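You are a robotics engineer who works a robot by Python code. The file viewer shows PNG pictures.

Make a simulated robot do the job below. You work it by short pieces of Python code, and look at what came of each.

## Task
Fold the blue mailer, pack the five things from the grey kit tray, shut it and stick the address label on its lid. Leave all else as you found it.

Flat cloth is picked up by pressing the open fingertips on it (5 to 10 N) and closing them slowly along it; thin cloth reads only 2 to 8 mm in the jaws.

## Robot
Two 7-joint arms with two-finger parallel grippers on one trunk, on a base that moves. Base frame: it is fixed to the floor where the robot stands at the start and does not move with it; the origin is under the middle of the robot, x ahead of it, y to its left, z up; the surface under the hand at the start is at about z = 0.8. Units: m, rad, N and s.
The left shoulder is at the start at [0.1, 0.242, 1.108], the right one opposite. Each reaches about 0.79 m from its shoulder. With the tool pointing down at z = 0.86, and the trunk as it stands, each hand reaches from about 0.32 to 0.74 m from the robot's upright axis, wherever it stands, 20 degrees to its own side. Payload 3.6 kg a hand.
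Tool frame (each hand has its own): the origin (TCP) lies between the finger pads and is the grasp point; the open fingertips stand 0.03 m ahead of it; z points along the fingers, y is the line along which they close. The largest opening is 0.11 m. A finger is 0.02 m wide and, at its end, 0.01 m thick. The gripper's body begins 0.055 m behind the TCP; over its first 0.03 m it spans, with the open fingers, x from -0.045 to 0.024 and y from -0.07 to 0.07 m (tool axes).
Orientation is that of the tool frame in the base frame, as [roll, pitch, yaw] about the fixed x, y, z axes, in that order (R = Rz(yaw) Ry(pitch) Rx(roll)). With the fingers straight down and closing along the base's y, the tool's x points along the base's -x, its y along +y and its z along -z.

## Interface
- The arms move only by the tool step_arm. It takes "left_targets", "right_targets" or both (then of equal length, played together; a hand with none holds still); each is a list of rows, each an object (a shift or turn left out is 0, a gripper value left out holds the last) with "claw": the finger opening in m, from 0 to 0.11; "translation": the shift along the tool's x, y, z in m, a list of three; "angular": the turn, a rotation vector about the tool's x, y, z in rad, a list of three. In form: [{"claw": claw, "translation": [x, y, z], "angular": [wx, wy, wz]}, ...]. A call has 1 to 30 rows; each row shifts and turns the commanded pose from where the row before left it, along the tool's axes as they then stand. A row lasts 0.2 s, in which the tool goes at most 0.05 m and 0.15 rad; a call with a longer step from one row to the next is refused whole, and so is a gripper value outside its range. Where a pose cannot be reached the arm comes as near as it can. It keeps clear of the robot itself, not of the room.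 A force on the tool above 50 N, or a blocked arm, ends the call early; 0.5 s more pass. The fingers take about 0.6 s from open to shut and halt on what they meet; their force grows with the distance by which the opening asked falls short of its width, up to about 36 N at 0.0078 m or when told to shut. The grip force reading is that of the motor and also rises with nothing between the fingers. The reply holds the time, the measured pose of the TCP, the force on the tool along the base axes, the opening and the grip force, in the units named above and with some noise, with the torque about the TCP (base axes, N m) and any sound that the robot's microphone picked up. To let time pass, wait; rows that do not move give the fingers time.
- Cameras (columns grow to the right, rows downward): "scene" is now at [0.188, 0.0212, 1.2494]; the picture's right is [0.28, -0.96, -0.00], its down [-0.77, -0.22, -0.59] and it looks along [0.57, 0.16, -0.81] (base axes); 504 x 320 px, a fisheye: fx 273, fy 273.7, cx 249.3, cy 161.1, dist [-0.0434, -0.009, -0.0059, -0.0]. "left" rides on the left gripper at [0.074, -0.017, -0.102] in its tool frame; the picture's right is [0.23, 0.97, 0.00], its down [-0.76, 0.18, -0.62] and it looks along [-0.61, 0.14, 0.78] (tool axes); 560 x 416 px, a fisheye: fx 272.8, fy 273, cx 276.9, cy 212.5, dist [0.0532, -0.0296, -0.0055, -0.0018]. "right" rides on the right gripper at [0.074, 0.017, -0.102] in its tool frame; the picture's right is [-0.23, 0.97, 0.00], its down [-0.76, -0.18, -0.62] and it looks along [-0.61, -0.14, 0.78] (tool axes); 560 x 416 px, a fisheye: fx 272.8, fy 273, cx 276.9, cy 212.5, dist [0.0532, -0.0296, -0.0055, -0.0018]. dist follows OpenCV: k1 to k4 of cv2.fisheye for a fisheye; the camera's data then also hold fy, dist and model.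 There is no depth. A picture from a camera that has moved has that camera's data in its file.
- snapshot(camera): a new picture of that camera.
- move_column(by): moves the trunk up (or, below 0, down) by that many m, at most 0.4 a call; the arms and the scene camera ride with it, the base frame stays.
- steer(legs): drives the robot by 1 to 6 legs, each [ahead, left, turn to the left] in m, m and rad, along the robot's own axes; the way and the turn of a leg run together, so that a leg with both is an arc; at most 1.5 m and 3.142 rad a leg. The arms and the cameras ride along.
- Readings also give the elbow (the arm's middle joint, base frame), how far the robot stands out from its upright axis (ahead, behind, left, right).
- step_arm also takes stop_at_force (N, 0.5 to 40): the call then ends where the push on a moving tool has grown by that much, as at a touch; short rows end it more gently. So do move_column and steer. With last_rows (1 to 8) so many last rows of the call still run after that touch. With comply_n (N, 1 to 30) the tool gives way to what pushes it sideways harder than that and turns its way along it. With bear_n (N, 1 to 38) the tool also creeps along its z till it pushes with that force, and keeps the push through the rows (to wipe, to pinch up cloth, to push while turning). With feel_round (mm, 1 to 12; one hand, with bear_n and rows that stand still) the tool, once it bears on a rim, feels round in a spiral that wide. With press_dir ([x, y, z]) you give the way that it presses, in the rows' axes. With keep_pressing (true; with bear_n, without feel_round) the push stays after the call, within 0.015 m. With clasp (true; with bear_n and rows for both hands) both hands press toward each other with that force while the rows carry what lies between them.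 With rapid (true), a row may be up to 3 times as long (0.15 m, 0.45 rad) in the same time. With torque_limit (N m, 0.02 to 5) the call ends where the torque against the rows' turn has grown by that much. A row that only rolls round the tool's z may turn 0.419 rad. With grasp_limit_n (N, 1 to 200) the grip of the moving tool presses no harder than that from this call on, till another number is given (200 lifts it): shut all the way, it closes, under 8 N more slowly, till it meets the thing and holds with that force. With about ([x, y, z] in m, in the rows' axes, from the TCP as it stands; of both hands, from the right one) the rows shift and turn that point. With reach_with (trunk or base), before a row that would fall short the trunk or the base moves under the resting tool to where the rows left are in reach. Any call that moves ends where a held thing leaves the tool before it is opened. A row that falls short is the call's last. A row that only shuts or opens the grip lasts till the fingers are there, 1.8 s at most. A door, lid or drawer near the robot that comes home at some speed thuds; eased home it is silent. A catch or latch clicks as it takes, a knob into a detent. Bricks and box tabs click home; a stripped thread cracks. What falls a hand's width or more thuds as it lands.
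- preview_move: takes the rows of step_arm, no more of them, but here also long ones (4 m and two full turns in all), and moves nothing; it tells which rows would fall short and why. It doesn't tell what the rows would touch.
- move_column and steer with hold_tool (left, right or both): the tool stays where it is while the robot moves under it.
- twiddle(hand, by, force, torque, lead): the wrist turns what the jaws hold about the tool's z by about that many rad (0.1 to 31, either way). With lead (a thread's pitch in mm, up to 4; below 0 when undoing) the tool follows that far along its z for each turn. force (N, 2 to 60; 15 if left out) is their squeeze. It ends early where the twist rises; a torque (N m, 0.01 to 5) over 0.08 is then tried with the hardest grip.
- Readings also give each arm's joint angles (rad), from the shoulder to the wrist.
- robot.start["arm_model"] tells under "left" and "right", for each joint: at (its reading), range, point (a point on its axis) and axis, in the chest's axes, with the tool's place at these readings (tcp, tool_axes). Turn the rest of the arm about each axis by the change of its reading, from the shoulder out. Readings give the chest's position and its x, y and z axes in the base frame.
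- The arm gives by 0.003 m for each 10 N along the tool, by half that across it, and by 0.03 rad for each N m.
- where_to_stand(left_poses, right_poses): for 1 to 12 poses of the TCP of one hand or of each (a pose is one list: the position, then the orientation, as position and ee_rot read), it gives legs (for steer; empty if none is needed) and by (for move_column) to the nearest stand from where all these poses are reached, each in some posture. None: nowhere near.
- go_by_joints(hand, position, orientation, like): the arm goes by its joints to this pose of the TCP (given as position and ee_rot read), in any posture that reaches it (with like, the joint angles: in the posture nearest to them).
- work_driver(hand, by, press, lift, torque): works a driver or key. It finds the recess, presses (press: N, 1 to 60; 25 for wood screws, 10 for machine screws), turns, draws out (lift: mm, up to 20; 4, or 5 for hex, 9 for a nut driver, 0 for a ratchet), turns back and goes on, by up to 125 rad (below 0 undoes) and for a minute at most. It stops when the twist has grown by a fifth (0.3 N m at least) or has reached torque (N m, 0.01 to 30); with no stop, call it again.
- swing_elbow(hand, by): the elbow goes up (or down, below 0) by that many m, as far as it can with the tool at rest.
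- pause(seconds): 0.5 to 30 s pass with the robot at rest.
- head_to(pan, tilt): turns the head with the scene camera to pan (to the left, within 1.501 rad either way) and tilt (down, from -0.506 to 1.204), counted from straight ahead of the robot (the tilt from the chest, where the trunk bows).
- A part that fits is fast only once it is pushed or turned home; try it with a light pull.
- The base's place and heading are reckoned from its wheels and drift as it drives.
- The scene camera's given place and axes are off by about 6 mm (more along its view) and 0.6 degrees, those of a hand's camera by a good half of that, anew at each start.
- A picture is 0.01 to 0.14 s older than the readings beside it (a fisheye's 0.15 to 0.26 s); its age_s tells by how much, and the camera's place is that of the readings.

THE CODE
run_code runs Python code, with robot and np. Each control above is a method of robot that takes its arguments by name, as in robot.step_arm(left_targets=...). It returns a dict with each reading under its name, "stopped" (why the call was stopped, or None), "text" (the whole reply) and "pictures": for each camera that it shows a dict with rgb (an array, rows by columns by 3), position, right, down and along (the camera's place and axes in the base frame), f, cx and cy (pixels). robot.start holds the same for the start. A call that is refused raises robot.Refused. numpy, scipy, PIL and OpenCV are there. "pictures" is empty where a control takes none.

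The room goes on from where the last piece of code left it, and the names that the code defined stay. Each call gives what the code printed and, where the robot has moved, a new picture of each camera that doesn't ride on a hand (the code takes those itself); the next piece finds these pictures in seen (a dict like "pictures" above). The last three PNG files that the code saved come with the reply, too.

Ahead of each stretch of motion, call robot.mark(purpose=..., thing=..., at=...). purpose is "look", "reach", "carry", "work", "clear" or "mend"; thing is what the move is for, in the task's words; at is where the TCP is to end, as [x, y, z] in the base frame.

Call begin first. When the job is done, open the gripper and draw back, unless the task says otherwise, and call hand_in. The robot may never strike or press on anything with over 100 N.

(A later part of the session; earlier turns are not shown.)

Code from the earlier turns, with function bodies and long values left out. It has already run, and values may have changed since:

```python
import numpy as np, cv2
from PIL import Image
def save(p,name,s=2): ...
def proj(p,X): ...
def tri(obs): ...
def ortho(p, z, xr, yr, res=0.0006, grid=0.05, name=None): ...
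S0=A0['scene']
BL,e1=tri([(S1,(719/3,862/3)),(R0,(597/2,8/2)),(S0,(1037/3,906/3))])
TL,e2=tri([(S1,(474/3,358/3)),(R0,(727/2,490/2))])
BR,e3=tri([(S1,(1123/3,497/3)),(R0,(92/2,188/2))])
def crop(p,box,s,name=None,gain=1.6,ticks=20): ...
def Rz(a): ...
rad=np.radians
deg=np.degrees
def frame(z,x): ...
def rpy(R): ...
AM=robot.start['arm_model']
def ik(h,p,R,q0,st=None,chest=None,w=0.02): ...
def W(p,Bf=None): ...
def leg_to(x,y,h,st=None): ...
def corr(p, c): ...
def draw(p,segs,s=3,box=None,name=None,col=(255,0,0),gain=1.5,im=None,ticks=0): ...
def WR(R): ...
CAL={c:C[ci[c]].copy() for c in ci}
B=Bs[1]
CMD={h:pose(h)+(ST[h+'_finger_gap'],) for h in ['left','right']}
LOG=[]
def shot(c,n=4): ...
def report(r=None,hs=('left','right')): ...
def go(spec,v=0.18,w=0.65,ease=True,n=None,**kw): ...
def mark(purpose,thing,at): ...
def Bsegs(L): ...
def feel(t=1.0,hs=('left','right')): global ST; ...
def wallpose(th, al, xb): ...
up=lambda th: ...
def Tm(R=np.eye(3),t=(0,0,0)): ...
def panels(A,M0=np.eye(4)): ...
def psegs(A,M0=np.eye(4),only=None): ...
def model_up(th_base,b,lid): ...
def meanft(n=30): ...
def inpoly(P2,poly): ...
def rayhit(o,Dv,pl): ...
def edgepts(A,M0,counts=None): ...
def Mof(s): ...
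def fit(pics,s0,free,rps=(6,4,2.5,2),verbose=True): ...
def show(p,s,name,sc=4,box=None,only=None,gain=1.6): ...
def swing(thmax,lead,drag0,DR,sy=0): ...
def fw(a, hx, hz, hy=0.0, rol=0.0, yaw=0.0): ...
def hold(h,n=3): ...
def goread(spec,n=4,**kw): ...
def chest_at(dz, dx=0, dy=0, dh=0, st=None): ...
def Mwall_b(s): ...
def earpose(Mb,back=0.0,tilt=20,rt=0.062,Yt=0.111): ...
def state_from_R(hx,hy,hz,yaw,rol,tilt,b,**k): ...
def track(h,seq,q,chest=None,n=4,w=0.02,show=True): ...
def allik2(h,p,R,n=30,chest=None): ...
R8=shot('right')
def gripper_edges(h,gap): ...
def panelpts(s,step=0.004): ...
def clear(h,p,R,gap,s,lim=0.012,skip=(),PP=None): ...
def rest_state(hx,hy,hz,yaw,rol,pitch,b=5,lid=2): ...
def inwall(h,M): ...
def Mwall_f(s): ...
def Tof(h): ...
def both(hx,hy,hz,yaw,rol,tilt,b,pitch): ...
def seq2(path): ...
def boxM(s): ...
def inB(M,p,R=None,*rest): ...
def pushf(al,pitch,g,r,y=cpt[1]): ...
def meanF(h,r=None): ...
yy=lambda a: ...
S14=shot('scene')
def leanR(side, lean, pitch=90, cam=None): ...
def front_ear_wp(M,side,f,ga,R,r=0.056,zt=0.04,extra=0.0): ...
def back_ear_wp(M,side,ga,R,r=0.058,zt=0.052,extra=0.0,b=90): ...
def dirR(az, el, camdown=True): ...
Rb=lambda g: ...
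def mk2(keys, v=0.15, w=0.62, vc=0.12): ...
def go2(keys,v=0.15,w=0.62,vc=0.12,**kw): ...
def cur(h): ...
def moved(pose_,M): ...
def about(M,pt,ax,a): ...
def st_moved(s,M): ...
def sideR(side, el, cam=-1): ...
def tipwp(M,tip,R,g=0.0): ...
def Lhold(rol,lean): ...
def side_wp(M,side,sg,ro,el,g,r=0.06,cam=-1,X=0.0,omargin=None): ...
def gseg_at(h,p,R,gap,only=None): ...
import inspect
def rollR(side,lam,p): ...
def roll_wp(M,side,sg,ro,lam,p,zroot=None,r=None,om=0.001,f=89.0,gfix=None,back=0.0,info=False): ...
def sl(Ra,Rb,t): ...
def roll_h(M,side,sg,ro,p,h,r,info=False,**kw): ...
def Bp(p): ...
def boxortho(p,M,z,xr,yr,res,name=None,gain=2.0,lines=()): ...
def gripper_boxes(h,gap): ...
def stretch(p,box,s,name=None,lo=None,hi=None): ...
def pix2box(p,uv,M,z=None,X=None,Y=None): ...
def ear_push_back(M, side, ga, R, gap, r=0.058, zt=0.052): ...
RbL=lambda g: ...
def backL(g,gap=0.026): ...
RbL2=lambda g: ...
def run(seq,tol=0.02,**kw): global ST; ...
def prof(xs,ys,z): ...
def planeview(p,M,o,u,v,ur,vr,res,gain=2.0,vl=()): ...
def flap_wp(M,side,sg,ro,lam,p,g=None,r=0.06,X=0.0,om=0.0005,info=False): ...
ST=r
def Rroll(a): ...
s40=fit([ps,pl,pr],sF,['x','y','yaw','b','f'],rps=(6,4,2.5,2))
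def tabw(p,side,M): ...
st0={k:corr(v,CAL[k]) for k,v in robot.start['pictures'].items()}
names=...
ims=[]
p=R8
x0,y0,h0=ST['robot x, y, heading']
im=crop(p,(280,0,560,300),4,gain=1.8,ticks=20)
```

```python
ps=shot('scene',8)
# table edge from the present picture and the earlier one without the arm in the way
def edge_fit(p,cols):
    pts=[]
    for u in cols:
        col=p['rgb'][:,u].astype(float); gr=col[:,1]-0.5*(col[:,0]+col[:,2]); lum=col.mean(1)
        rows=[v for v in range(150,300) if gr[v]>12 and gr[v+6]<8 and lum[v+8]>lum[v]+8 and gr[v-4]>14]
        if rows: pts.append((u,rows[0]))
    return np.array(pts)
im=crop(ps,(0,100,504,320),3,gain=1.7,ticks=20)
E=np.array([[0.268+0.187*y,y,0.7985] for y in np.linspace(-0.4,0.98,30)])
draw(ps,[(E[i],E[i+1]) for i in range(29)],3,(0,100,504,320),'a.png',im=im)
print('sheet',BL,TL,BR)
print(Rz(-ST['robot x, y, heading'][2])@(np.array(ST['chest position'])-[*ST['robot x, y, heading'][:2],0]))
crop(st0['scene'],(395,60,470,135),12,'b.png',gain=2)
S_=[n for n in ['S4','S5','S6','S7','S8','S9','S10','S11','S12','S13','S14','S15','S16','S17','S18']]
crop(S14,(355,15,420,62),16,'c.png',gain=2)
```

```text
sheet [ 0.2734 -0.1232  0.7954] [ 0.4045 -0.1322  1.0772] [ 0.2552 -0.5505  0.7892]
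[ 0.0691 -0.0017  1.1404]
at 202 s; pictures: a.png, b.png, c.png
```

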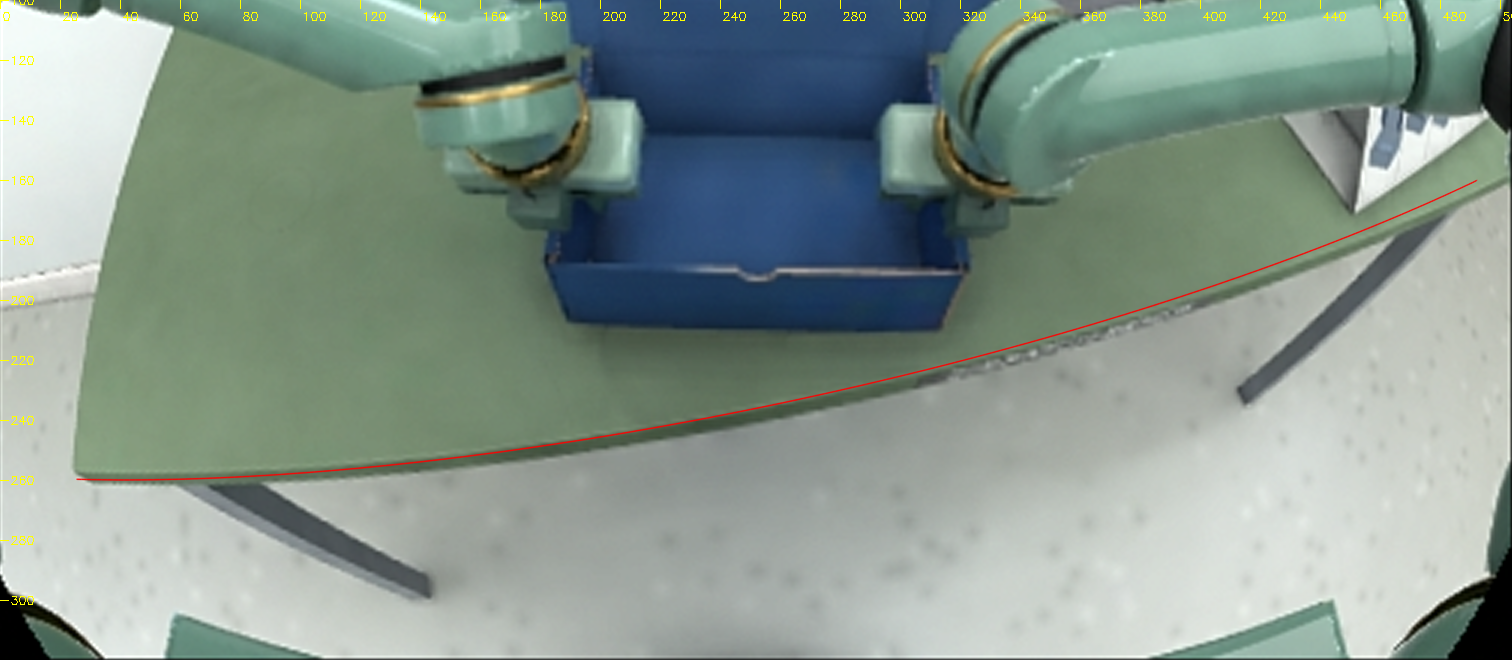

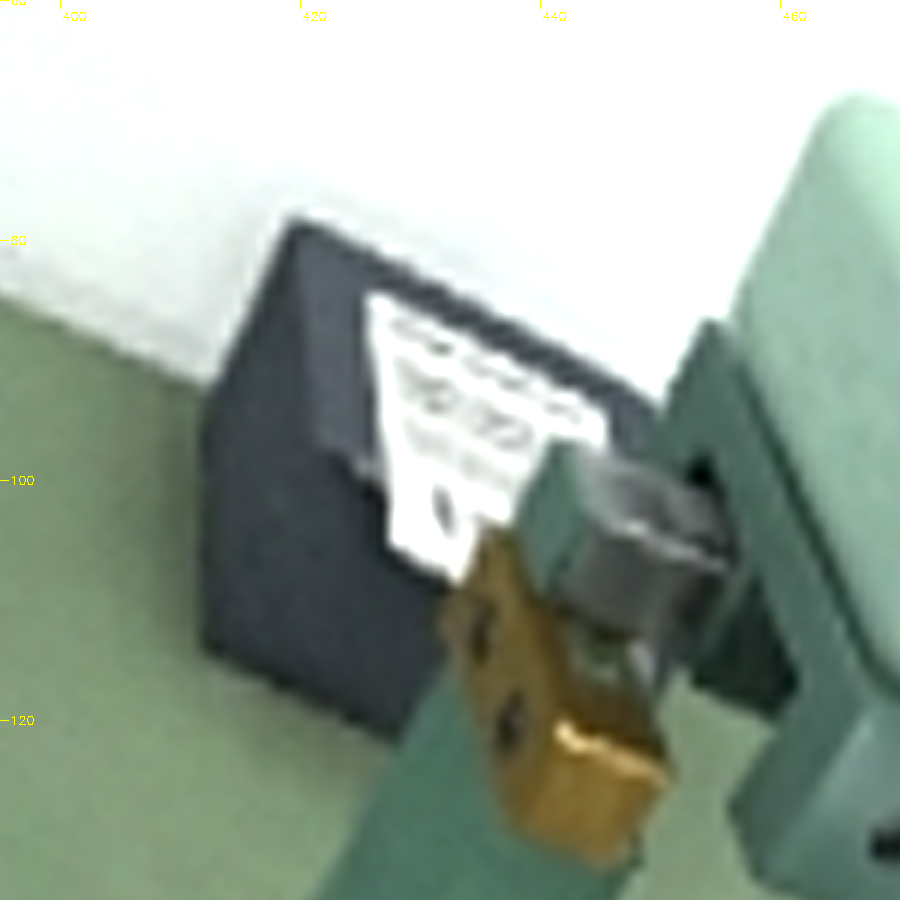

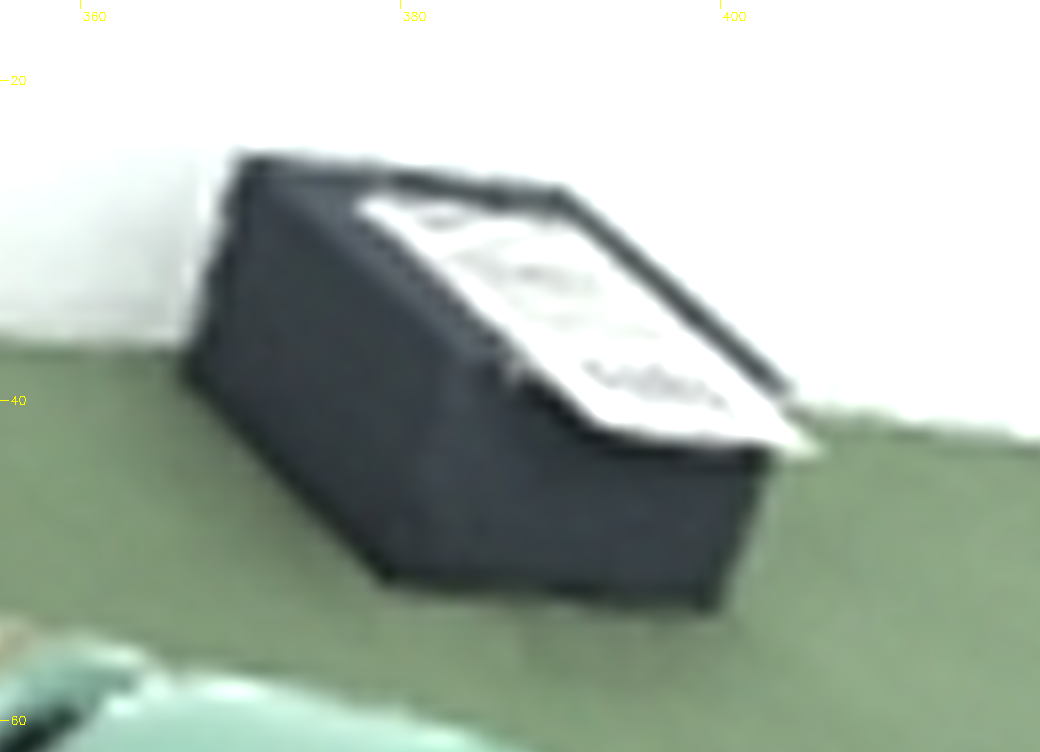

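```python
A=st0['scene']
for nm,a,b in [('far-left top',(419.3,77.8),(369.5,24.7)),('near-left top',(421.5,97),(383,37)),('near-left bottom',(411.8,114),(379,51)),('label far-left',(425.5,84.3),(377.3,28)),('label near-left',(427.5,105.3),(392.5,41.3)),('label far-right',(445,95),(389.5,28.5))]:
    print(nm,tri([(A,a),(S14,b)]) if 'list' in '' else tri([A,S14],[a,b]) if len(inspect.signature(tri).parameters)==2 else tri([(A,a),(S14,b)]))
```

```text
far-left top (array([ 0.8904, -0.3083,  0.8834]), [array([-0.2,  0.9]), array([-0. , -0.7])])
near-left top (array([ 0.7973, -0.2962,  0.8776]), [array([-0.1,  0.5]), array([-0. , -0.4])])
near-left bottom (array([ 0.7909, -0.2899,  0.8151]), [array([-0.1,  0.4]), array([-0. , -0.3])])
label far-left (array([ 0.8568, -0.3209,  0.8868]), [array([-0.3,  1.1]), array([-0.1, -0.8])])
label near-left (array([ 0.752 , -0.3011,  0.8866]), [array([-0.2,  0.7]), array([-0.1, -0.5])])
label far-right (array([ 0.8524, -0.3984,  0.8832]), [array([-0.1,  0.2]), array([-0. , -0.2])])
at 202 s; pictures: none, as the robot has not moved
```

```python
import inspect
S50={c:shot(c) for c in ['scene','left','right']}
save(S50['scene'],'a.png',2); save(S50['left'],'b.png',2); save(S50['right'],'c.png',2)
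report(); print(ST['text'])
```

```text
left: B[0.0033 0.1215 0.0463] z[ 0.3437 -0.0097 -0.939 ] err[-0.0028 -0.0042  0.0048] F[  5.0288 -14.5973  11.2   ] T[0.2895 1.0801 0.44  ] gap 0.0199 gf 5.4 q[2.032, 0.412, -2.276, 1.99, -2.307, 1.1, 1.422]
right: B[-0.     -0.1303  0.0483] z[ 0.3838 -0.009  -0.9234] err[-0.0006  0.0058  0.0112] F[-0.3931 14.9434 23.4   ] T[-0.0208  0.8391  0.    ] gap 0.0201 gf 6.4 q[1.813, 0.595, -2.018, 2.053, 1.382, -1.405, -1.059]
time_s: 201.8
left_position: [0.526, 0.5003, 0.8455]
left_ee_rot: [-3.141, -0.351, -0.433]
left_wrist_force: [-1.1, -15.4, 11.2]
left_mean force: [-1.35, -14.78, 11.02]
left_torque: [0.69, 0.88, 0.44]
left_finger_gap: 0.0199
left_grasp_force: 5.4
left_joint angles: [2.032, 0.412, -2.276, 1.99, -2.307, 1.1, 1.422]
left_elbow: [0.5119, 0.7539, 1.1959]
right_position: [0.4241, 0.27, 0.8475]
right_ee_rot: [-3.136, -0.394, -0.441]
right_wrist_force: [5.5, 13.9, 23.4]
right_mean force: [5.07, 14.04, 24.64]
right_torque: [0.31, 0.78, 0.0]
right_finger_gap: 0.0201
right_grasp_force: 6.4
right_joint angles: [1.813, 0.595, -2.018, 2.053, 1.382, -1.405, -1.059]
right_elbow: [0.205, 0.0782, 1.1361]
left joints allow a turn about the tool's z of: [4.712, -2.094]
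right joints allow a turn about the tool's z of: [4.014, -2.094]
trunk travel left (down, up): [-0.25, 0.513]
robot x, y, heading: [0.0288, 0.5864, -0.4]
stands out: [0.546, 0.293, 0.418, 0.466]
chest position: [0.0918, 0.5579, 1.1404]
chest axes: [[0.9038, -0.3823, -0.1925], [0.3895, 0.921, -0.0003], [0.1774, -0.0747, 0.9813]]
head pan, tilt: [-0.002, 0.948]
stops so far: 2, the hardest at 53 N
at 202 s; pictures: a.png, b.png, c.png
```

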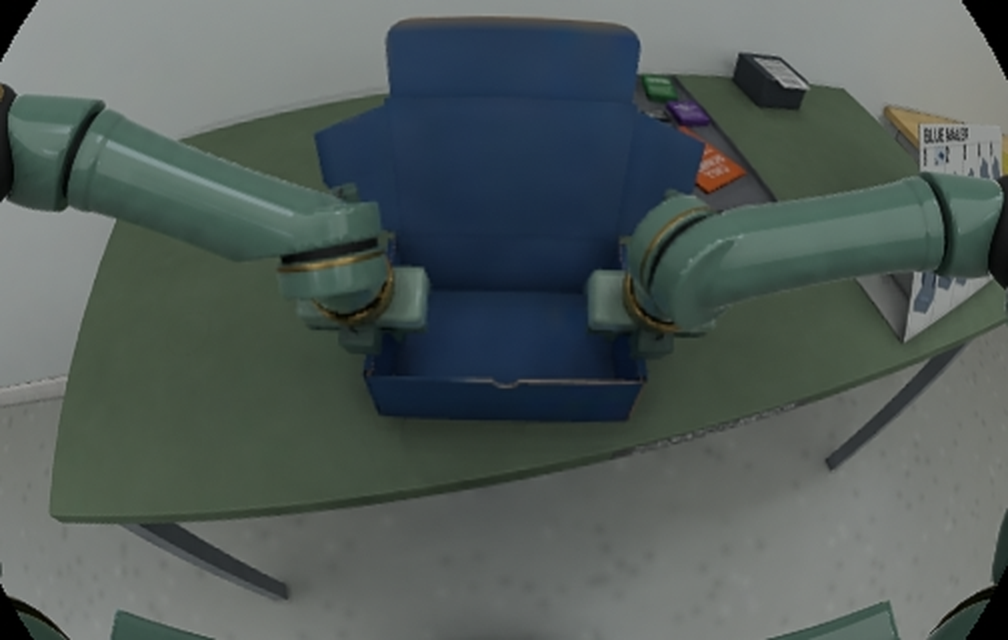

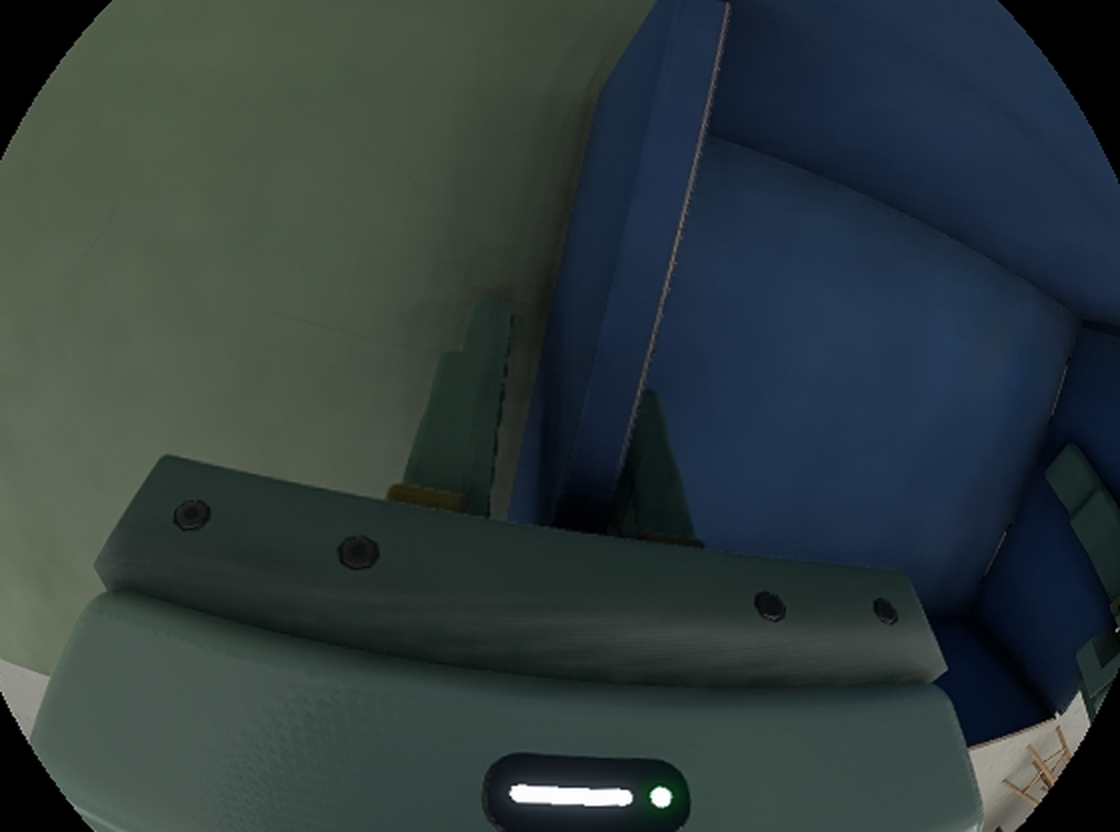

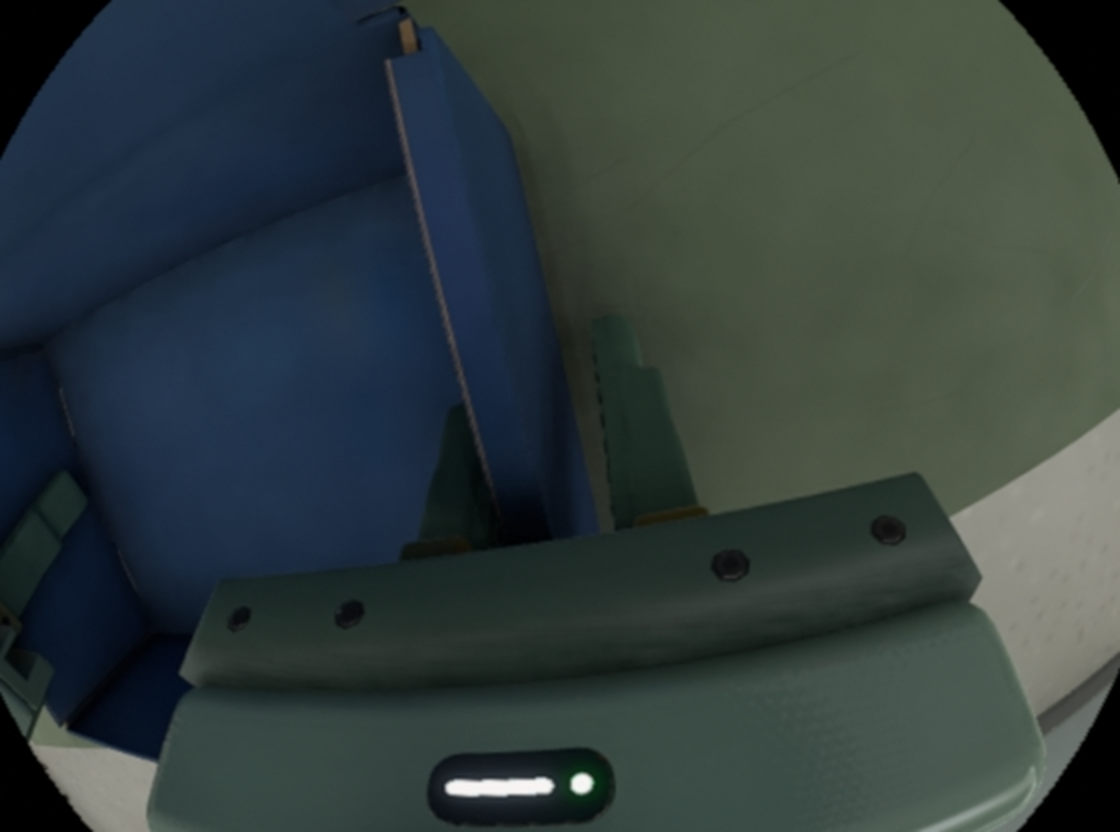

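```python
pL,RL,_=cur('left'); pR,RR,_=cur('right'); print(pL,pR,RL[:,2],RR[:,2],RL[:,1],RR[:,1])
C=(0.138,0.382,rad(25)); leg=leg_to(*C); print(leg)
x0,y0,h0=ST['robot x, y, heading']
def carried(pw): return np.r_[C[:2],0]+Rz(C[2]-h0)@(np.array(pw)-np.array([x0,y0,0]))
print(carried(W([0,-0.004,0])))
robot.mark(purpose='carry',thing='blue mailer',at=[float(v) for v in carried(W([0,-0.124,0.053]))])
keys=[dict(left=((0.004,0.1160,0.050),RL,0.0),right=((0.0,-0.1245,0.052),RR,0.0),v=0.04)]
sq=mk2(keys,vc=0.06)
for h in sq: sq[h]=sq[h]+[sq[h][-1]]*2
r=run(sq); report()
```

```text
[0.0061 0.1257 0.0415] [ 0.0005 -0.1361  0.0371] [ 0.3744 -0.0131 -0.9272] [ 0.4038 -0.0165 -0.9147] [-0.0349 -0.9994  0.    ] [-0.0376 -0.9993  0.0015]
[0.10860667859191012, -0.21248872369010322, 0.8363323129985825]
[0.5848 0.578  0.7992]
  >> left joints allow a turn about the tool's z of: [4.712, -2.094] | right joints allow a turn about the tool's z of: [4.014, -2.094] | stops so far: 2, the hardest at 53 N
left: B[0.0024 0.1147 0.0503] z[ 0.368  -0.0106 -0.9298] err[-0.0016 -0.0013  0.0003] F[ 3.1261  0.5721 -0.7   ] T[-0.005   0.1392  0.03  ] gap 0.0087 gf 35.7 q[2.037, 0.401, -2.269, 2.012, -2.349, 1.124, 1.457]
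right: B[ 0.0004 -0.1249  0.0516] z[ 0.4002 -0.0132 -0.9163] err[ 0.0004 -0.0004 -0.0004] F[-2.1806 -0.495  -0.6   ] T[ 0.1009 -0.1092  0.54  ] gap 0.009 gf 36.0 q[1.824, 0.576, -2.018, 2.065, 1.375, -1.429, -1.031]
at 203 s; pictures: scene
```

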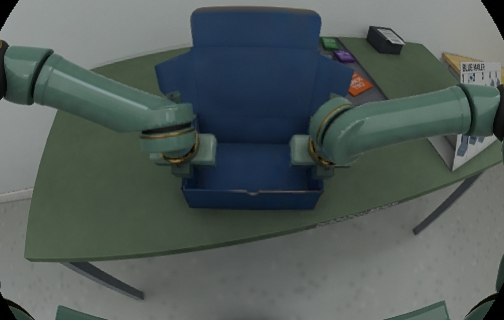

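```python
pL,RL,_=cur('left'); pR,RR,_=cur('right')
r=go2([dict(left=(pL+[0,0,0.025],RL,0.0),right=(pR+[0,0,0.025],RR,0.0))],v=0.06)
ok=not r['stopped'] and abs(r['left_wrist_force'][2])<8 and abs(r['right_wrist_force'][2])<8
print(ok)
def rebase(st0_,st1_):
    # carry the commanded poses along with the robot
    a=st0_['robot x, y, heading']; b=st1_['robot x, y, heading']; Rr=Rz(b[2]-a[2])
    for h in CMD:
        p,R,g=CMD[h]; CMD[h]=(np.r_[b[:2],0]+Rr@(p-np.r_[a[:2],0]),Rr@R,g)
if ok:
    STa=ST; Bold=B
    r=robot.steer(legs=[leg_to(*C)]); ST=r; LOG.append(r['text']); print(r['text']); rebase(STa,ST); report()
```

```text
preview 3 rows: every row is in reach
  >> left joints allow a turn about the tool's z of: [4.712, -2.269] | right joints allow a turn about the tool's z of: [4.014, -1.92] | stops so far: 2, the hardest at 53 N
left: B[0.0029 0.1157 0.0737] z[ 0.3689 -0.0124 -0.9294] err[-0.0011 -0.0003 -0.0013] F[ 2.2778 -3.812  -1.    ] T[-0.0653  0.1787  0.15  ] gap 0.0087 gf 35.6 q[2.091, 0.422, -2.243, 2.04, -2.292, 1.145, 1.412]
right: B[ 0.001  -0.1253  0.0771] z[ 0.3994 -0.0119 -0.9167] err[ 0.001  -0.0008  0.0001] F[-2.3035  4.1272 -0.3   ] T[ 0.1612 -0.1487  0.4   ] gap 0.009 gf 35.9 q[1.881, 0.59, -1.997, 2.093, 1.452, -1.456, -1.038]
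True
time_s: 206.8
left_position: [0.5226, 0.7003, 0.873]
left_ee_rot: [3.138, -0.377, 0.437]
left_wrist_force: [2.7, -1.3, -0.4]
left_torque: [-0.18, 0.1, 0.15]
left_finger_gap: 0.0087
left_grasp_force: 36.1
left_joint angles: [2.091, 0.424, -2.243, 2.04, -2.292, 1.145, 1.412]
left_elbow: [0.312, 0.8588, 1.214]
right_position: [0.63, 0.4853, 0.8771]
right_ee_rot: [3.138, -0.412, 0.439]
right_wrist_force: [-3.4, 1.1, -0.1]
right_torque: [0.18, -0.05, 0.4]
right_finger_gap: 0.009
right_grasp_force: 35.4
right_joint angles: [1.881, 0.588, -1.997, 2.093, 1.454, -1.457, -1.037]
right_elbow: [0.6393, 0.1947, 1.1557]
trunk travel left (down, up): [-0.252, 0.511]
robot x, y, heading: [0.1352, 0.3816, 0.475]
stands out: [0.542, 0.301, 0.421, 0.463]
chest position: [0.1985, 0.41, 1.1379]
chest axes: [[0.8742, 0.4452, -0.1938], [-0.4539, 0.8911, -0.0002], [0.1726, 0.0882, 0.981]]
head pan, tilt: [-0.002, 0.948]
stops so far: 2, the hardest at 53 N
left: B[-0.0782  0.3041  0.0738] z[ 0.2484  0.2717 -0.9298] err[ 0.0007 -0.003  -0.0012] F[ 2.9935 -0.1367 -0.4   ] T[-0.2048  0.0214  0.15  ] gap 0.0087 gf 36.1 q[2.091, 0.424, -2.243, 2.04, -2.292, 1.145, 1.412]
right: B[0.1049 0.1485 0.0779] z[ 0.2693  0.2963 -0.9163] err[ 0.0018 -0.0015  0.0009] F[-3.559  -0.3218 -0.1   ] T[0.1852 0.0246 0.4   ] gap 0.009 gf 35.4 q[1.881, 0.588, -1.997, 2.093, 1.454, -1.457, -1.037]
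at 207 s; pictures: scene
```

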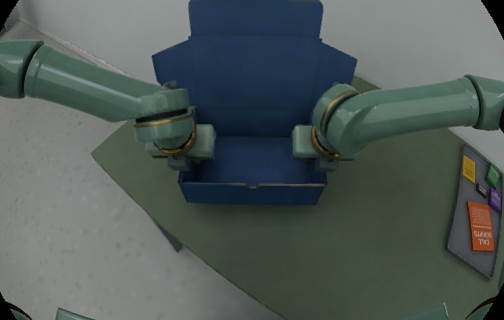

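```python
a=STa['robot x, y, heading']; b=ST['robot x, y, heading']; Rr=Rz(b[2]-a[2])
Bc=(np.r_[b[:2],0]+Rr@(W([0,-0.004,0],Bold)-np.r_[a[:2],0]), Rr@Bold[1]@Rz(rad(-2.3)))
B=Bc; print(B[0],deg(np.arctan2(B[1][1,0],B[1][0,0])))
S51={c:shot(c) for c in ['scene','left','right']}
s51=fit(list(S51.values()),dict(s40,x=0,y=0,yaw=0,z=0.0275),['x','y','z','yaw','pit','rol','b','lid','f'])
show(S51['scene'],s51,'a.png')
for h in AM: print(h,np.round(AM[h]['range'],2).tolist())
print(cur('left'),cur('right'))
```

```text
[0.5741 0.5947 0.7992] 24.739225626319
[177, 35, 17] med px 0.25 x=0.0024, y=-0.0015, z=0.0258, yaw=1.2(0.1), pit=-1.7(0.4), rol=0.1(0.1), b=86.4(1.6), lid=-2.2(2.7), f=83.1(0.9)
left [[-1.15, 2.97], [-0.4, 2.57], [-2.57, 2.57], [0.03, 2.51], [-2.86, 2.86], [-2.86, 2.86], [-3.0, 3.0]]
right [[-1.15, 2.97], [-0.4, 2.57], [-2.57, 2.57], [0.03, 2.51], [-2.86, 2.86], [-2.86, 2.86], [-3.0, 3.0]]
(array([-0.0008,  0.1201,  0.075 ]), array([[ 0.9272,  0.0052,  0.3746],
       [ 0.0049, -1.    ,  0.002 ],
       [ 0.3746,  0.    , -0.9272]]), 0.0) (array([ 0.0048, -0.1204,  0.077 ]), array([[ 0.9147,  0.0026,  0.4041],
       [ 0.0029, -1.    , -0.0003],
       [ 0.4041,  0.0015, -0.9147]]), 0.0)
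at 207 s; pictures: a.png
```

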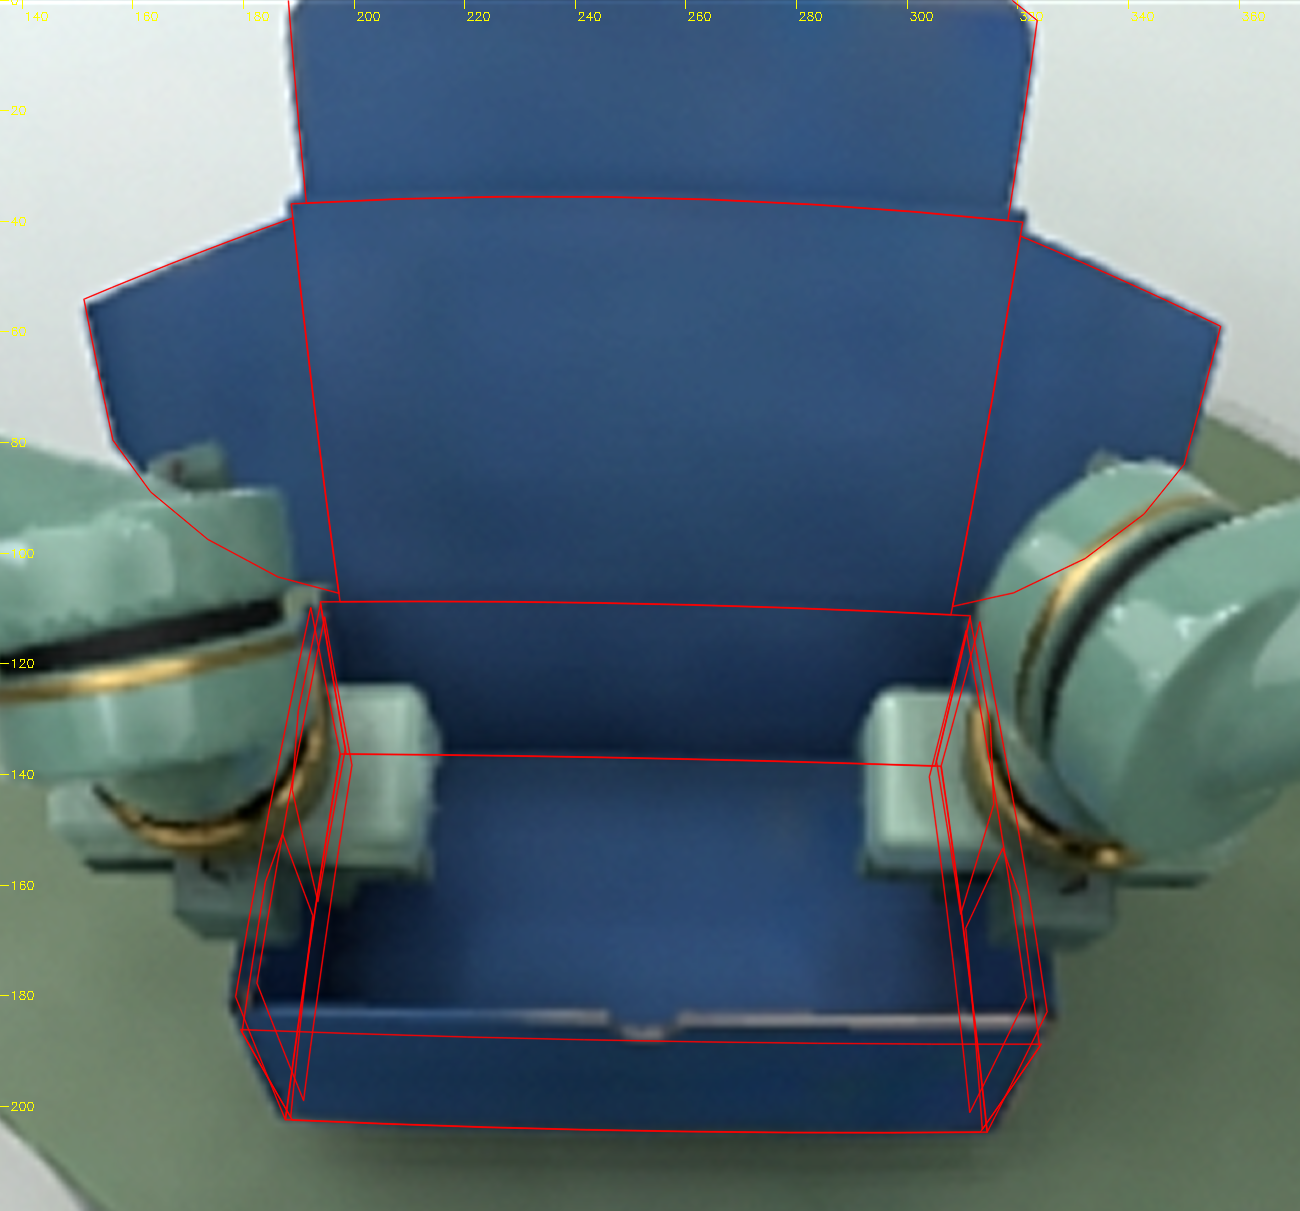

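```python
def lidax(phi):
    u=np.array([-np.cos(rad(phi)),0,np.sin(rad(phi))]); n=np.array([-np.sin(rad(phi)),0,-np.cos(rad(phi))]); return u,n
HG=np.array([0.087,0,0.0843])
def dust_wp(M,side,phi,d,al,uu=0.118,ww=0.05,g=0.0,back=0.0,hg=None):
    u,n=lidax(phi); Y=np.array([0,side,0.]); e=Y*np.cos(rad(d))+n*np.sin(rad(d))
    p=(HG if hg is None else hg)+u*uu+Y*0.1125+e*ww; z=-u*np.cos(rad(al))-e*np.sin(rad(al)); x=u*np.sin(rad(al))-e*np.cos(rad(al))
    return inB(M,p-back*z,frame(z,x),g)
for dX in [0.0,0.06]:
    M=Tm(np.eye(3),(dX,0,0)); print('dX',dX)
    for h,sd in [('left',1),('right',-1)]:
        q=np.array(ST[h+'_joint angles']); p,R,_=cur(h)
        seq=[(p+[dX-0.03,0,0.12],R),dust_wp(M,sd,94,0,30,back=0.05),dust_wp(M,sd,94,0,30),dust_wp(M,sd,94,48,30),dust_wp(M,sd,90,97,30),dust_wp(M,sd,65,97,30),dust_wp(M,sd,38,97,30)]
        print(h); track(h,seq,q)
```

```text
dX 0.0
left
   [ 2.38  0.52 -2.11  2.18 -2.01  1.29  1.23] err 0.0 0.0 elbow [-0.18  0.38  0.49] d 0.329
   [ 2.07  0.62 -1.87  1.21 -1.29  1.62 -1.58] err 0.0 0.0 elbow [-0.15  0.4   0.41] d 0.526
   [ 1.99  0.6  -1.86  1.27 -1.29  1.49 -1.49] err 0.0 0.0 elbow [-0.15  0.4   0.39] d 0.517
   [ 2.14  0.74 -1.94  1.84 -1.72  1.09  0.01] err 0.0 0.0 elbow [-0.18  0.43  0.42] d 0.411
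   [ 2.22  0.46 -1.98  1.98 -2.24  1.46  1.23] err 0.0 0.0 elbow [-0.15  0.36  0.45] d 0.379
   [ 2.42  0.16 -2.42  2.35 -2.86  1.49  2.13] err 0.0 0.0 elbow [-0.15  0.27  0.51] d 0.287
   [ 2.38 -0.4  -2.57  2.29 -2.86  1.87  2.54] err 0.024 0.246 elbow [-0.16  0.1   0.48] d 0.302
right
   [ 2.19  0.62 -1.9   2.23  1.85 -1.58 -1.01] err 0.0 0.0 elbow [-0.13 -0.4   0.44] d 0.318
   [ 1.41  0.54 -0.64  1.34  2.46 -2.43 -3.  ] err 0.0 0.0 elbow [-0.12 -0.39  0.26] d 0.506
   [ 1.27  0.45 -0.55  1.39  2.32 -2.44 -3.  ] err 0.0 0.0 elbow [-0.12 -0.36  0.22] d 0.498
   [ 1.18  0.57 -0.64  1.92  1.9  -2.21 -2.09] err 0.0 0.0 elbow [-0.14 -0.4   0.2 ] d 0.393
   [ 1.5   0.49 -1.17  2.02  1.85 -2.43 -0.77] err 0.0 0.0 elbow [-0.1  -0.36  0.27] d 0.369
   [ 1.32  0.54 -1.37  2.37  1.3  -2.55 -0.52] err 0.0 0.0 elbow [-0.13 -0.38  0.22] d 0.281
   [ 1.23  0.51 -1.86  2.31  0.53 -2.61 -0.28] err 0.0 0.0 elbow [-0.14 -0.37  0.18] d 0.297
dX 0.06
left
   [ 2.32  0.48 -2.12  1.95 -1.94  1.25  1.06] err 0.0 0.0 elbow [-0.16  0.36  0.47] d 0.385
   [ 1.99  0.36 -1.88  0.67 -1.33  1.85 -1.89] err 0.0 0.0 elbow [-0.12  0.33  0.39] d 0.586
   [ 1.92  0.37 -1.84  0.78 -1.31  1.7  -1.77] err 0.0 0.0 elbow [-0.11  0.33  0.37] d 0.577
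   [ 2.06  0.62 -1.89  1.55 -1.64  1.13 -0.2 ] err 0.0 0.0 elbow [-0.16  0.4   0.4 ] d 0.47
   [ 2.16  0.4  -1.98  1.72 -2.18  1.39  1.07] err 0.0 0.0 elbow [-0.13  0.34  0.44] d 0.435
   [ 2.28  0.29 -2.33  2.14 -2.86  1.43  1.88] err 0.0 0.0 elbow [-0.14  0.31  0.47] d 0.34
   [ 2.33 -0.31 -2.57  2.11 -2.86  1.78  2.38] err 0.0351 0.262 elbow [-0.14  0.13  0.47] d 0.347
right
   [ 2.12  0.59 -1.87  2.    1.84 -1.55 -1.21] err 0.0 0.0 elbow [-0.12 -0.39  0.42] d 0.374
   [ 1.48  0.24 -0.3   0.9   2.28 -2.81 -3.  ] err 0.0 0.0 elbow [-0.09 -0.3   0.28] d 0.565
   [ 1.36  0.12 -0.13  0.97  2.1  -2.86 -3.  ] err 0.0 0.0 elbow [-0.09 -0.27  0.24] d 0.558
   [ 1.11  0.19 -0.28  1.64  1.79 -2.63 -2.18] err 0.0 0.0 elbow [-0.13 -0.29  0.17] d 0.453
   [ 1.2   0.22 -0.71  1.78  1.68 -2.79 -0.98] err 0.0 0.0 elbow [-0.12 -0.29  0.19] d 0.424
   [ 1.01  0.41 -0.97  2.17  0.92 -2.32 -1.13] err 0.0 0.0 elbow [-0.16 -0.34  0.14] d 0.332
   [ 0.96  0.55 -1.45  2.16  0.07 -2.01 -0.9 ] err 0.0 0.0 elbow [-0.19 -0.38  0.14] d 0.334
at 207 s; pictures: none, as the robot has not moved
```

```python
def dust_wp(M,side,phi,d,al,uu=0.118,ww=0.05,g=0.0,back=0.0,hg=None):
    u,n=lidax(phi); Y=np.array([0,side,0.]); e=Y*np.cos(rad(d))+n*np.sin(rad(d))
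    p=(HG if hg is None else hg)+u*uu+Y*0.1125+e*ww; z=-u*np.cos(rad(al))-e*np.sin(rad(al)); x=-(u*np.sin(rad(al))-e*np.cos(rad(al)))
    return inB(M,p-back*z,frame(z,x),g)
for dX in [0.0,0.04]:
    M=Tm(np.eye(3),(dX,0,0)); print('dX',dX)
    for h,sd in [('left',1),('right',-1)]:
        w0=dust_wp(M,sd,94,0,10,back=0.05)
        q,e1,e2=ik(h,W(w0[0]),WR(w0[1]),[1.9,0.6,-1.8,1.3,1.8,-1.6,-1.5 if h=='left' else -1.5]); print(h,q,e1,e2)
        seq=[dust_wp(M,sd,94,0,10),dust_wp(M,sd,94,48,10),dust_wp(M,sd,90,97,10),dust_wp(M,sd,65,97,10),dust_wp(M,sd,38,97,10)]
        track(h,seq,q)
```

```text
dX 0.0
left [ 2.1554  0.4408 -1.9399  1.178   2.7127 -1.7973 -0.3895] 9.845760888752114e-12 1.530766227868066e-10
   [ 2.08  0.45 -1.95  1.25  2.6  -1.67 -0.41] err 0.0 0.0 elbow [-0.13  0.35  0.41] d 0.521
   [ 2.31  0.46 -2.19  1.58  2.48 -1.33  0.48] err 0.0 0.0 elbow [-0.16  0.36  0.47] d 0.464
   [ 2.53  0.19 -2.44  1.72  2.47 -1.04  1.39] err 0.0 0.0 elbow [-0.17  0.28  0.53] d 0.437
   [ 2.63  0.11 -2.52  2.22  1.36 -0.81  2.47] err 0.0 0.0 elbow [-0.19  0.26  0.56] d 0.32
   [ 1.79  0.44 -2.14  2.4   0.98 -2.18  3.  ] err 0.0 0.0 elbow [-0.12  0.35  0.33] d 0.274
right [ 2.2007  0.523  -1.9825  1.293   2.6943 -1.7393 -0.3284] 1.0830576648521422e-11 1.3851047777466703e-10
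   [ 2.12  0.53 -1.99  1.36  2.58 -1.61 -0.35] err 0.0 0.0 elbow [-0.12 -0.38  0.42] d 0.504
   [ 2.35  0.51 -2.23  1.66  2.46 -1.29  0.55] err 0.0 0.0 elbow [-0.14 -0.37  0.48] d 0.448
   [ 2.56  0.21 -2.47  1.77  2.47 -1.02  1.46] err 0.0 0.0 elbow [-0.16 -0.29  0.54] d 0.425
   [ 2.65  0.11 -2.53  2.25  1.39 -0.84  2.56] err 0.0 0.0 elbow [-0.17 -0.26  0.56] d 0.311
   [ 1.58  0.5  -1.95  2.41  1.06 -2.42  3.  ] err 0.0 0.0 elbow [-0.11 -0.37  0.27] d 0.27
dX 0.04
left [ 2.0522  0.3075 -1.8377  0.8506  2.7167 -1.9549 -0.4439] 1.2460248035480876e-10 6.284735626700648e-10
   [ 1.98  0.33 -1.85  0.94  2.61 -1.81 -0.47] err 0.0 0.0 elbow [-0.11  0.32  0.39] d 0.561
   [ 2.19  0.41 -2.08  1.36  2.49 -1.46  0.44] err 0.0 0.0 elbow [-0.14  0.34  0.44] d 0.503
   [ 2.39  0.21 -2.34  1.52  2.46 -1.19  1.38] err 0.0 0.0 elbow [-0.15  0.29  0.5 ] d 0.475
   [ 2.52  0.2  -2.46  2.07  1.45 -0.88  2.28] err 0.0 0.0 elbow [-0.17  0.29  0.53] d 0.357
   [ 2.    0.33 -2.31  2.28  0.92 -1.88  3.  ] err 0.0 0.0 elbow [-0.11  0.32  0.39] d 0.305
right [ 2.1047  0.4143 -1.9037  1.0109  2.7119 -1.8678 -0.3867] 2.0305987323538412e-11 2.126025428426334e-10
   [ 2.03  0.43 -1.91  1.09  2.6  -1.73 -0.41] err 0.0 0.0 elbow [-0.1  -0.35  0.4 ] d 0.544
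   [ 2.25  0.47 -2.15  1.45  2.49 -1.4   0.49] err 0.0 0.0 elbow [-0.12 -0.36  0.46] d 0.487
   [ 2.45  0.23 -2.41  1.59  2.47 -1.14  1.42] err 0.0 0.0 elbow [-0.14 -0.29  0.51] d 0.463
   [ 2.58  0.15 -2.53  2.11  1.45 -0.84  2.38] err 0.0 0.0 elbow [-0.16 -0.27  0.55] d 0.347
   [ 1.87  0.42 -2.18  2.3   1.   -2.07  3.  ] err 0.0 0.0 elbow [-0.09 -0.34  0.35] d 0.299
at 207 s; pictures: none, as the robot has not moved
```

```python
pL,RL,_=cur('left'); pR,RR,_=cur('right')
mark('carry','blue mailer',pR+[0.04,0,-0.025])
keys=[dict(left=(pL+d,RL,0.0),right=(pR+d,RR,0.0),v=v) for d,v in [(np.array([0.03,0,-0.006]),0.09),(np.array([0.04,0,-0.016]),0.06),(np.array([0.04,0,-0.0265]),0.04)]]
r=go2(keys)
```

```text
preview 6 rows: every row is in reach
  >> left joints allow a turn about the tool's z of: [4.538, -2.269] | right joints allow a turn about the tool's z of: [4.189, -1.92] | stops so far: 2, the hardest at 53 N
left: B[0.0379 0.1173 0.0491] z[ 0.3625  0.002  -0.932 ] err[-0.0013 -0.0027  0.0006] F[ 2.4308 -0.4594  5.9   ] T[0.1695 0.2962 0.08  ] gap 0.0087 gf 35.4 q[2.0, 0.389, -2.236, 1.847, -2.243, 1.079, 1.304]
right: B[ 0.0438 -0.1229  0.0499] z[ 0.395   0.0008 -0.9187] err[-0.0011 -0.0025 -0.0006] F[-0.6919  0.6491  0.    ] T[0.0872 0.2131 0.07  ] gap 0.009 gf 35.9 q[1.801, 0.553, -1.981, 1.904, 1.414, -1.363, -1.19]
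at 208 s; pictures: scene
```

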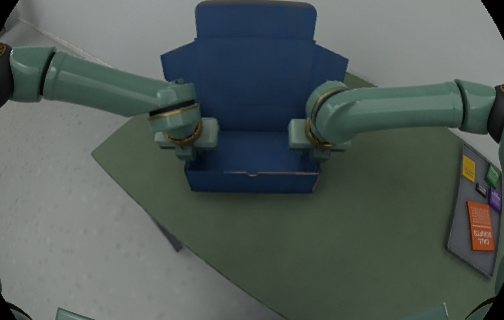

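```python
pL,RL,_=cur('left'); pR,RR,_=cur('right')
mark('clear','blue mailer',pR)
r=go2([dict(left=(pL,RL,0.03),right=(pR,RR,0.03))],vc=0.1)
S52={c:shot(c) for c in ['scene','left','right']}
mark('look','things in the kit tray',pR)
r=robot.head_to(pan=-0.72,tilt=0.80); ST=r; print(r['head pan, tilt'])
S53=shot('scene',8); save(S53,'a.png',3); print(S53['position'])
s52=fit(list(S52.values())+[S53],dict(s40,x=0.04,y=-0.002,yaw=0,z=0.0025),['x','y','yaw','b','lid'])
```

```text
preview 3 rows: every row is in reach
  >> left joints allow a turn about the tool's z of: [4.538, -2.269] | right joints allow a turn about the tool's z of: [4.189, -1.92] | stops so far: 2, the hardest at 53 N
left: B[0.0378 0.1172 0.0494] z[ 0.3579 -0.0018 -0.9338] err[-0.0014 -0.0029  0.0009] F[-0.4399 -0.2377  1.5   ] T[ 0.0335  0.0727 -0.03  ] gap 0.0301 gf 0.0 q[2.0, 0.391, -2.234, 1.845, -2.236, 1.079, 1.297]
right: B[ 0.044  -0.1222  0.0501] z[ 0.3959 -0.0012 -0.9183] err[-0.0009 -0.0018 -0.0004] F[1.6063 0.1407 2.2   ] T[0.0606 0.2033 0.08  ] gap 0.0306 gf 0.0 q[1.803, 0.55, -1.981, 1.902, 1.417, -1.37, -1.189]
[-0.719, 0.799]
[0.3038 0.4087 1.2947]
[147, 8, 54, 176] med px 0.24 x=0.0393, y=-0.0039, yaw=0.7(0.1), b=70.7(1.2), lid=22.9(1.4)
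at 212 s; pictures: scene, a.png
```

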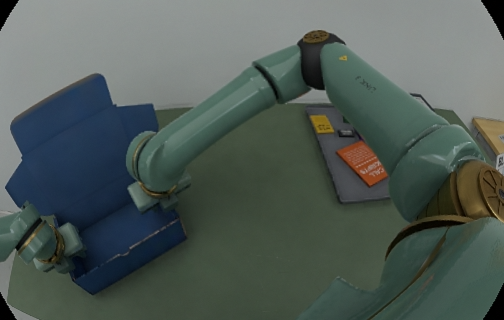

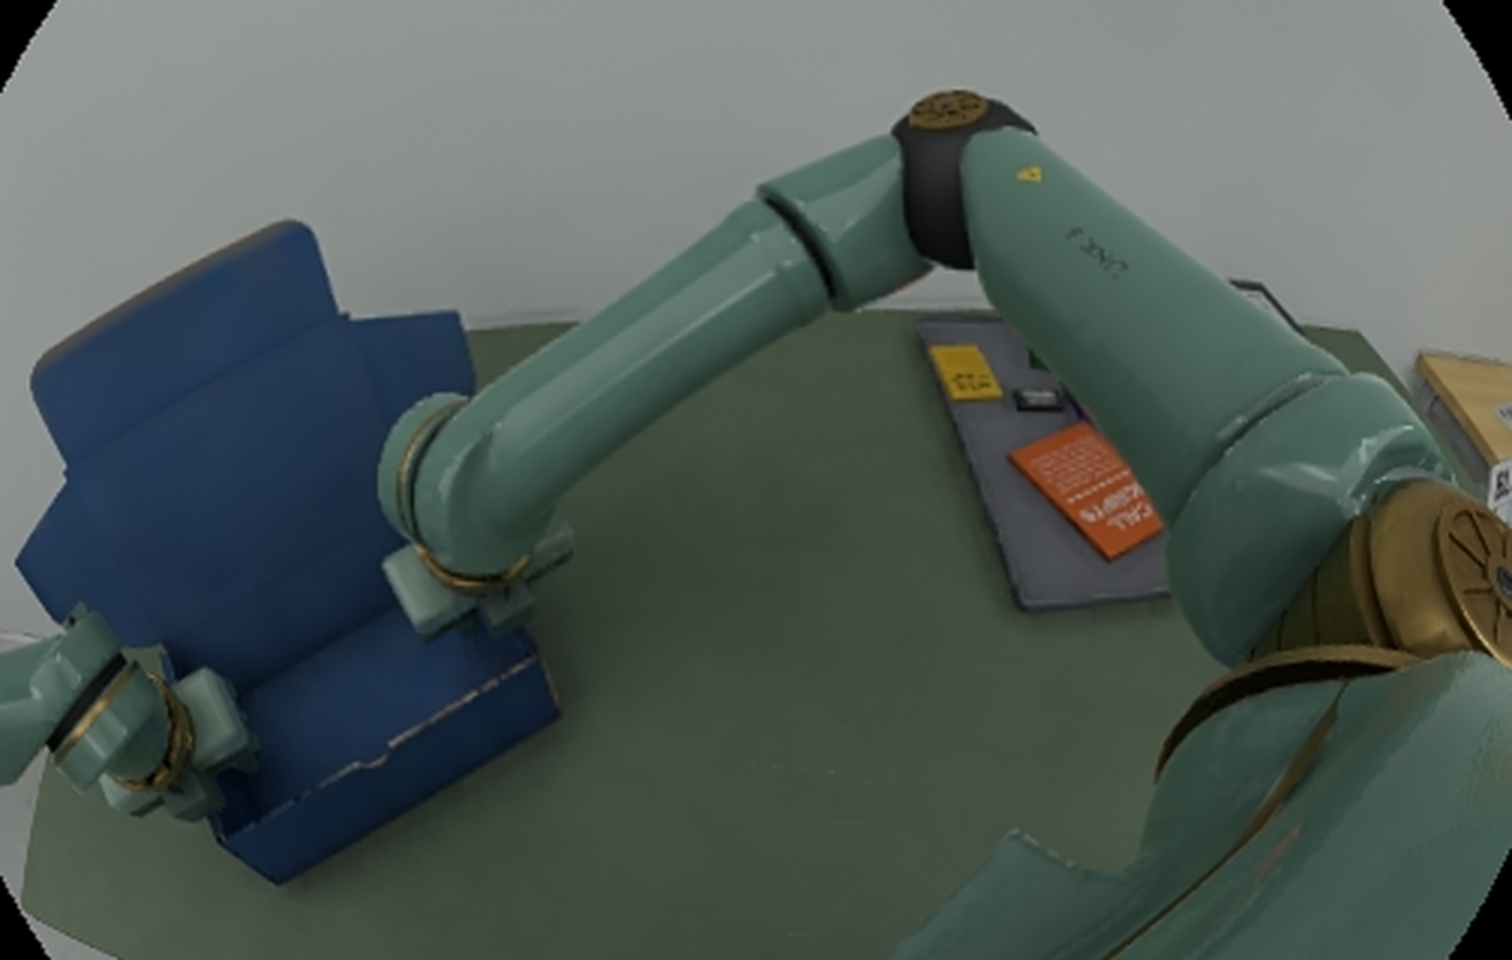

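```python
o1=ortho(S52['scene'],0.808,(0.5,1.02),(-0.2,0.16),0.0006); o2=ortho(S53,0.808,(0.5,1.02),(-0.2,0.16),0.0006); o3=ortho(corr(st0['scene'],CAL['scene']),0.808,(0.5,1.02),(-0.2,0.16),0.0006)
Image.fromarray(np.clip(np.hstack([o1,o2,o3])*1.4,0,255).astype(np.uint8)).save('a.png')
s52a=fit(list(S52.values()),dict(s40,x=0.04,y=-0.002,yaw=0,z=0.0025),['x','y','yaw','lid'])
show(S53,s52a,'b.png'); print(CAL)
```

```text
[145, 48, 9] med px 0.26 x=0.0394, y=-0.0007, yaw=1.0(0.1), lid=1.3(1.0)
{'scene': array([-0.0043, -0.0005, -0.0077,  0.0095,  0.013 , -0.0042]), 'left': array([ 0.002 ,  0.0004,  0.004 ,  0.0022,  0.0049, -0.0041]), 'right': array([-0.0019, -0.0026, -0.0009,  0.0032,  0.0038, -0.0012])}
at 212 s; pictures: a.png, b.png
```

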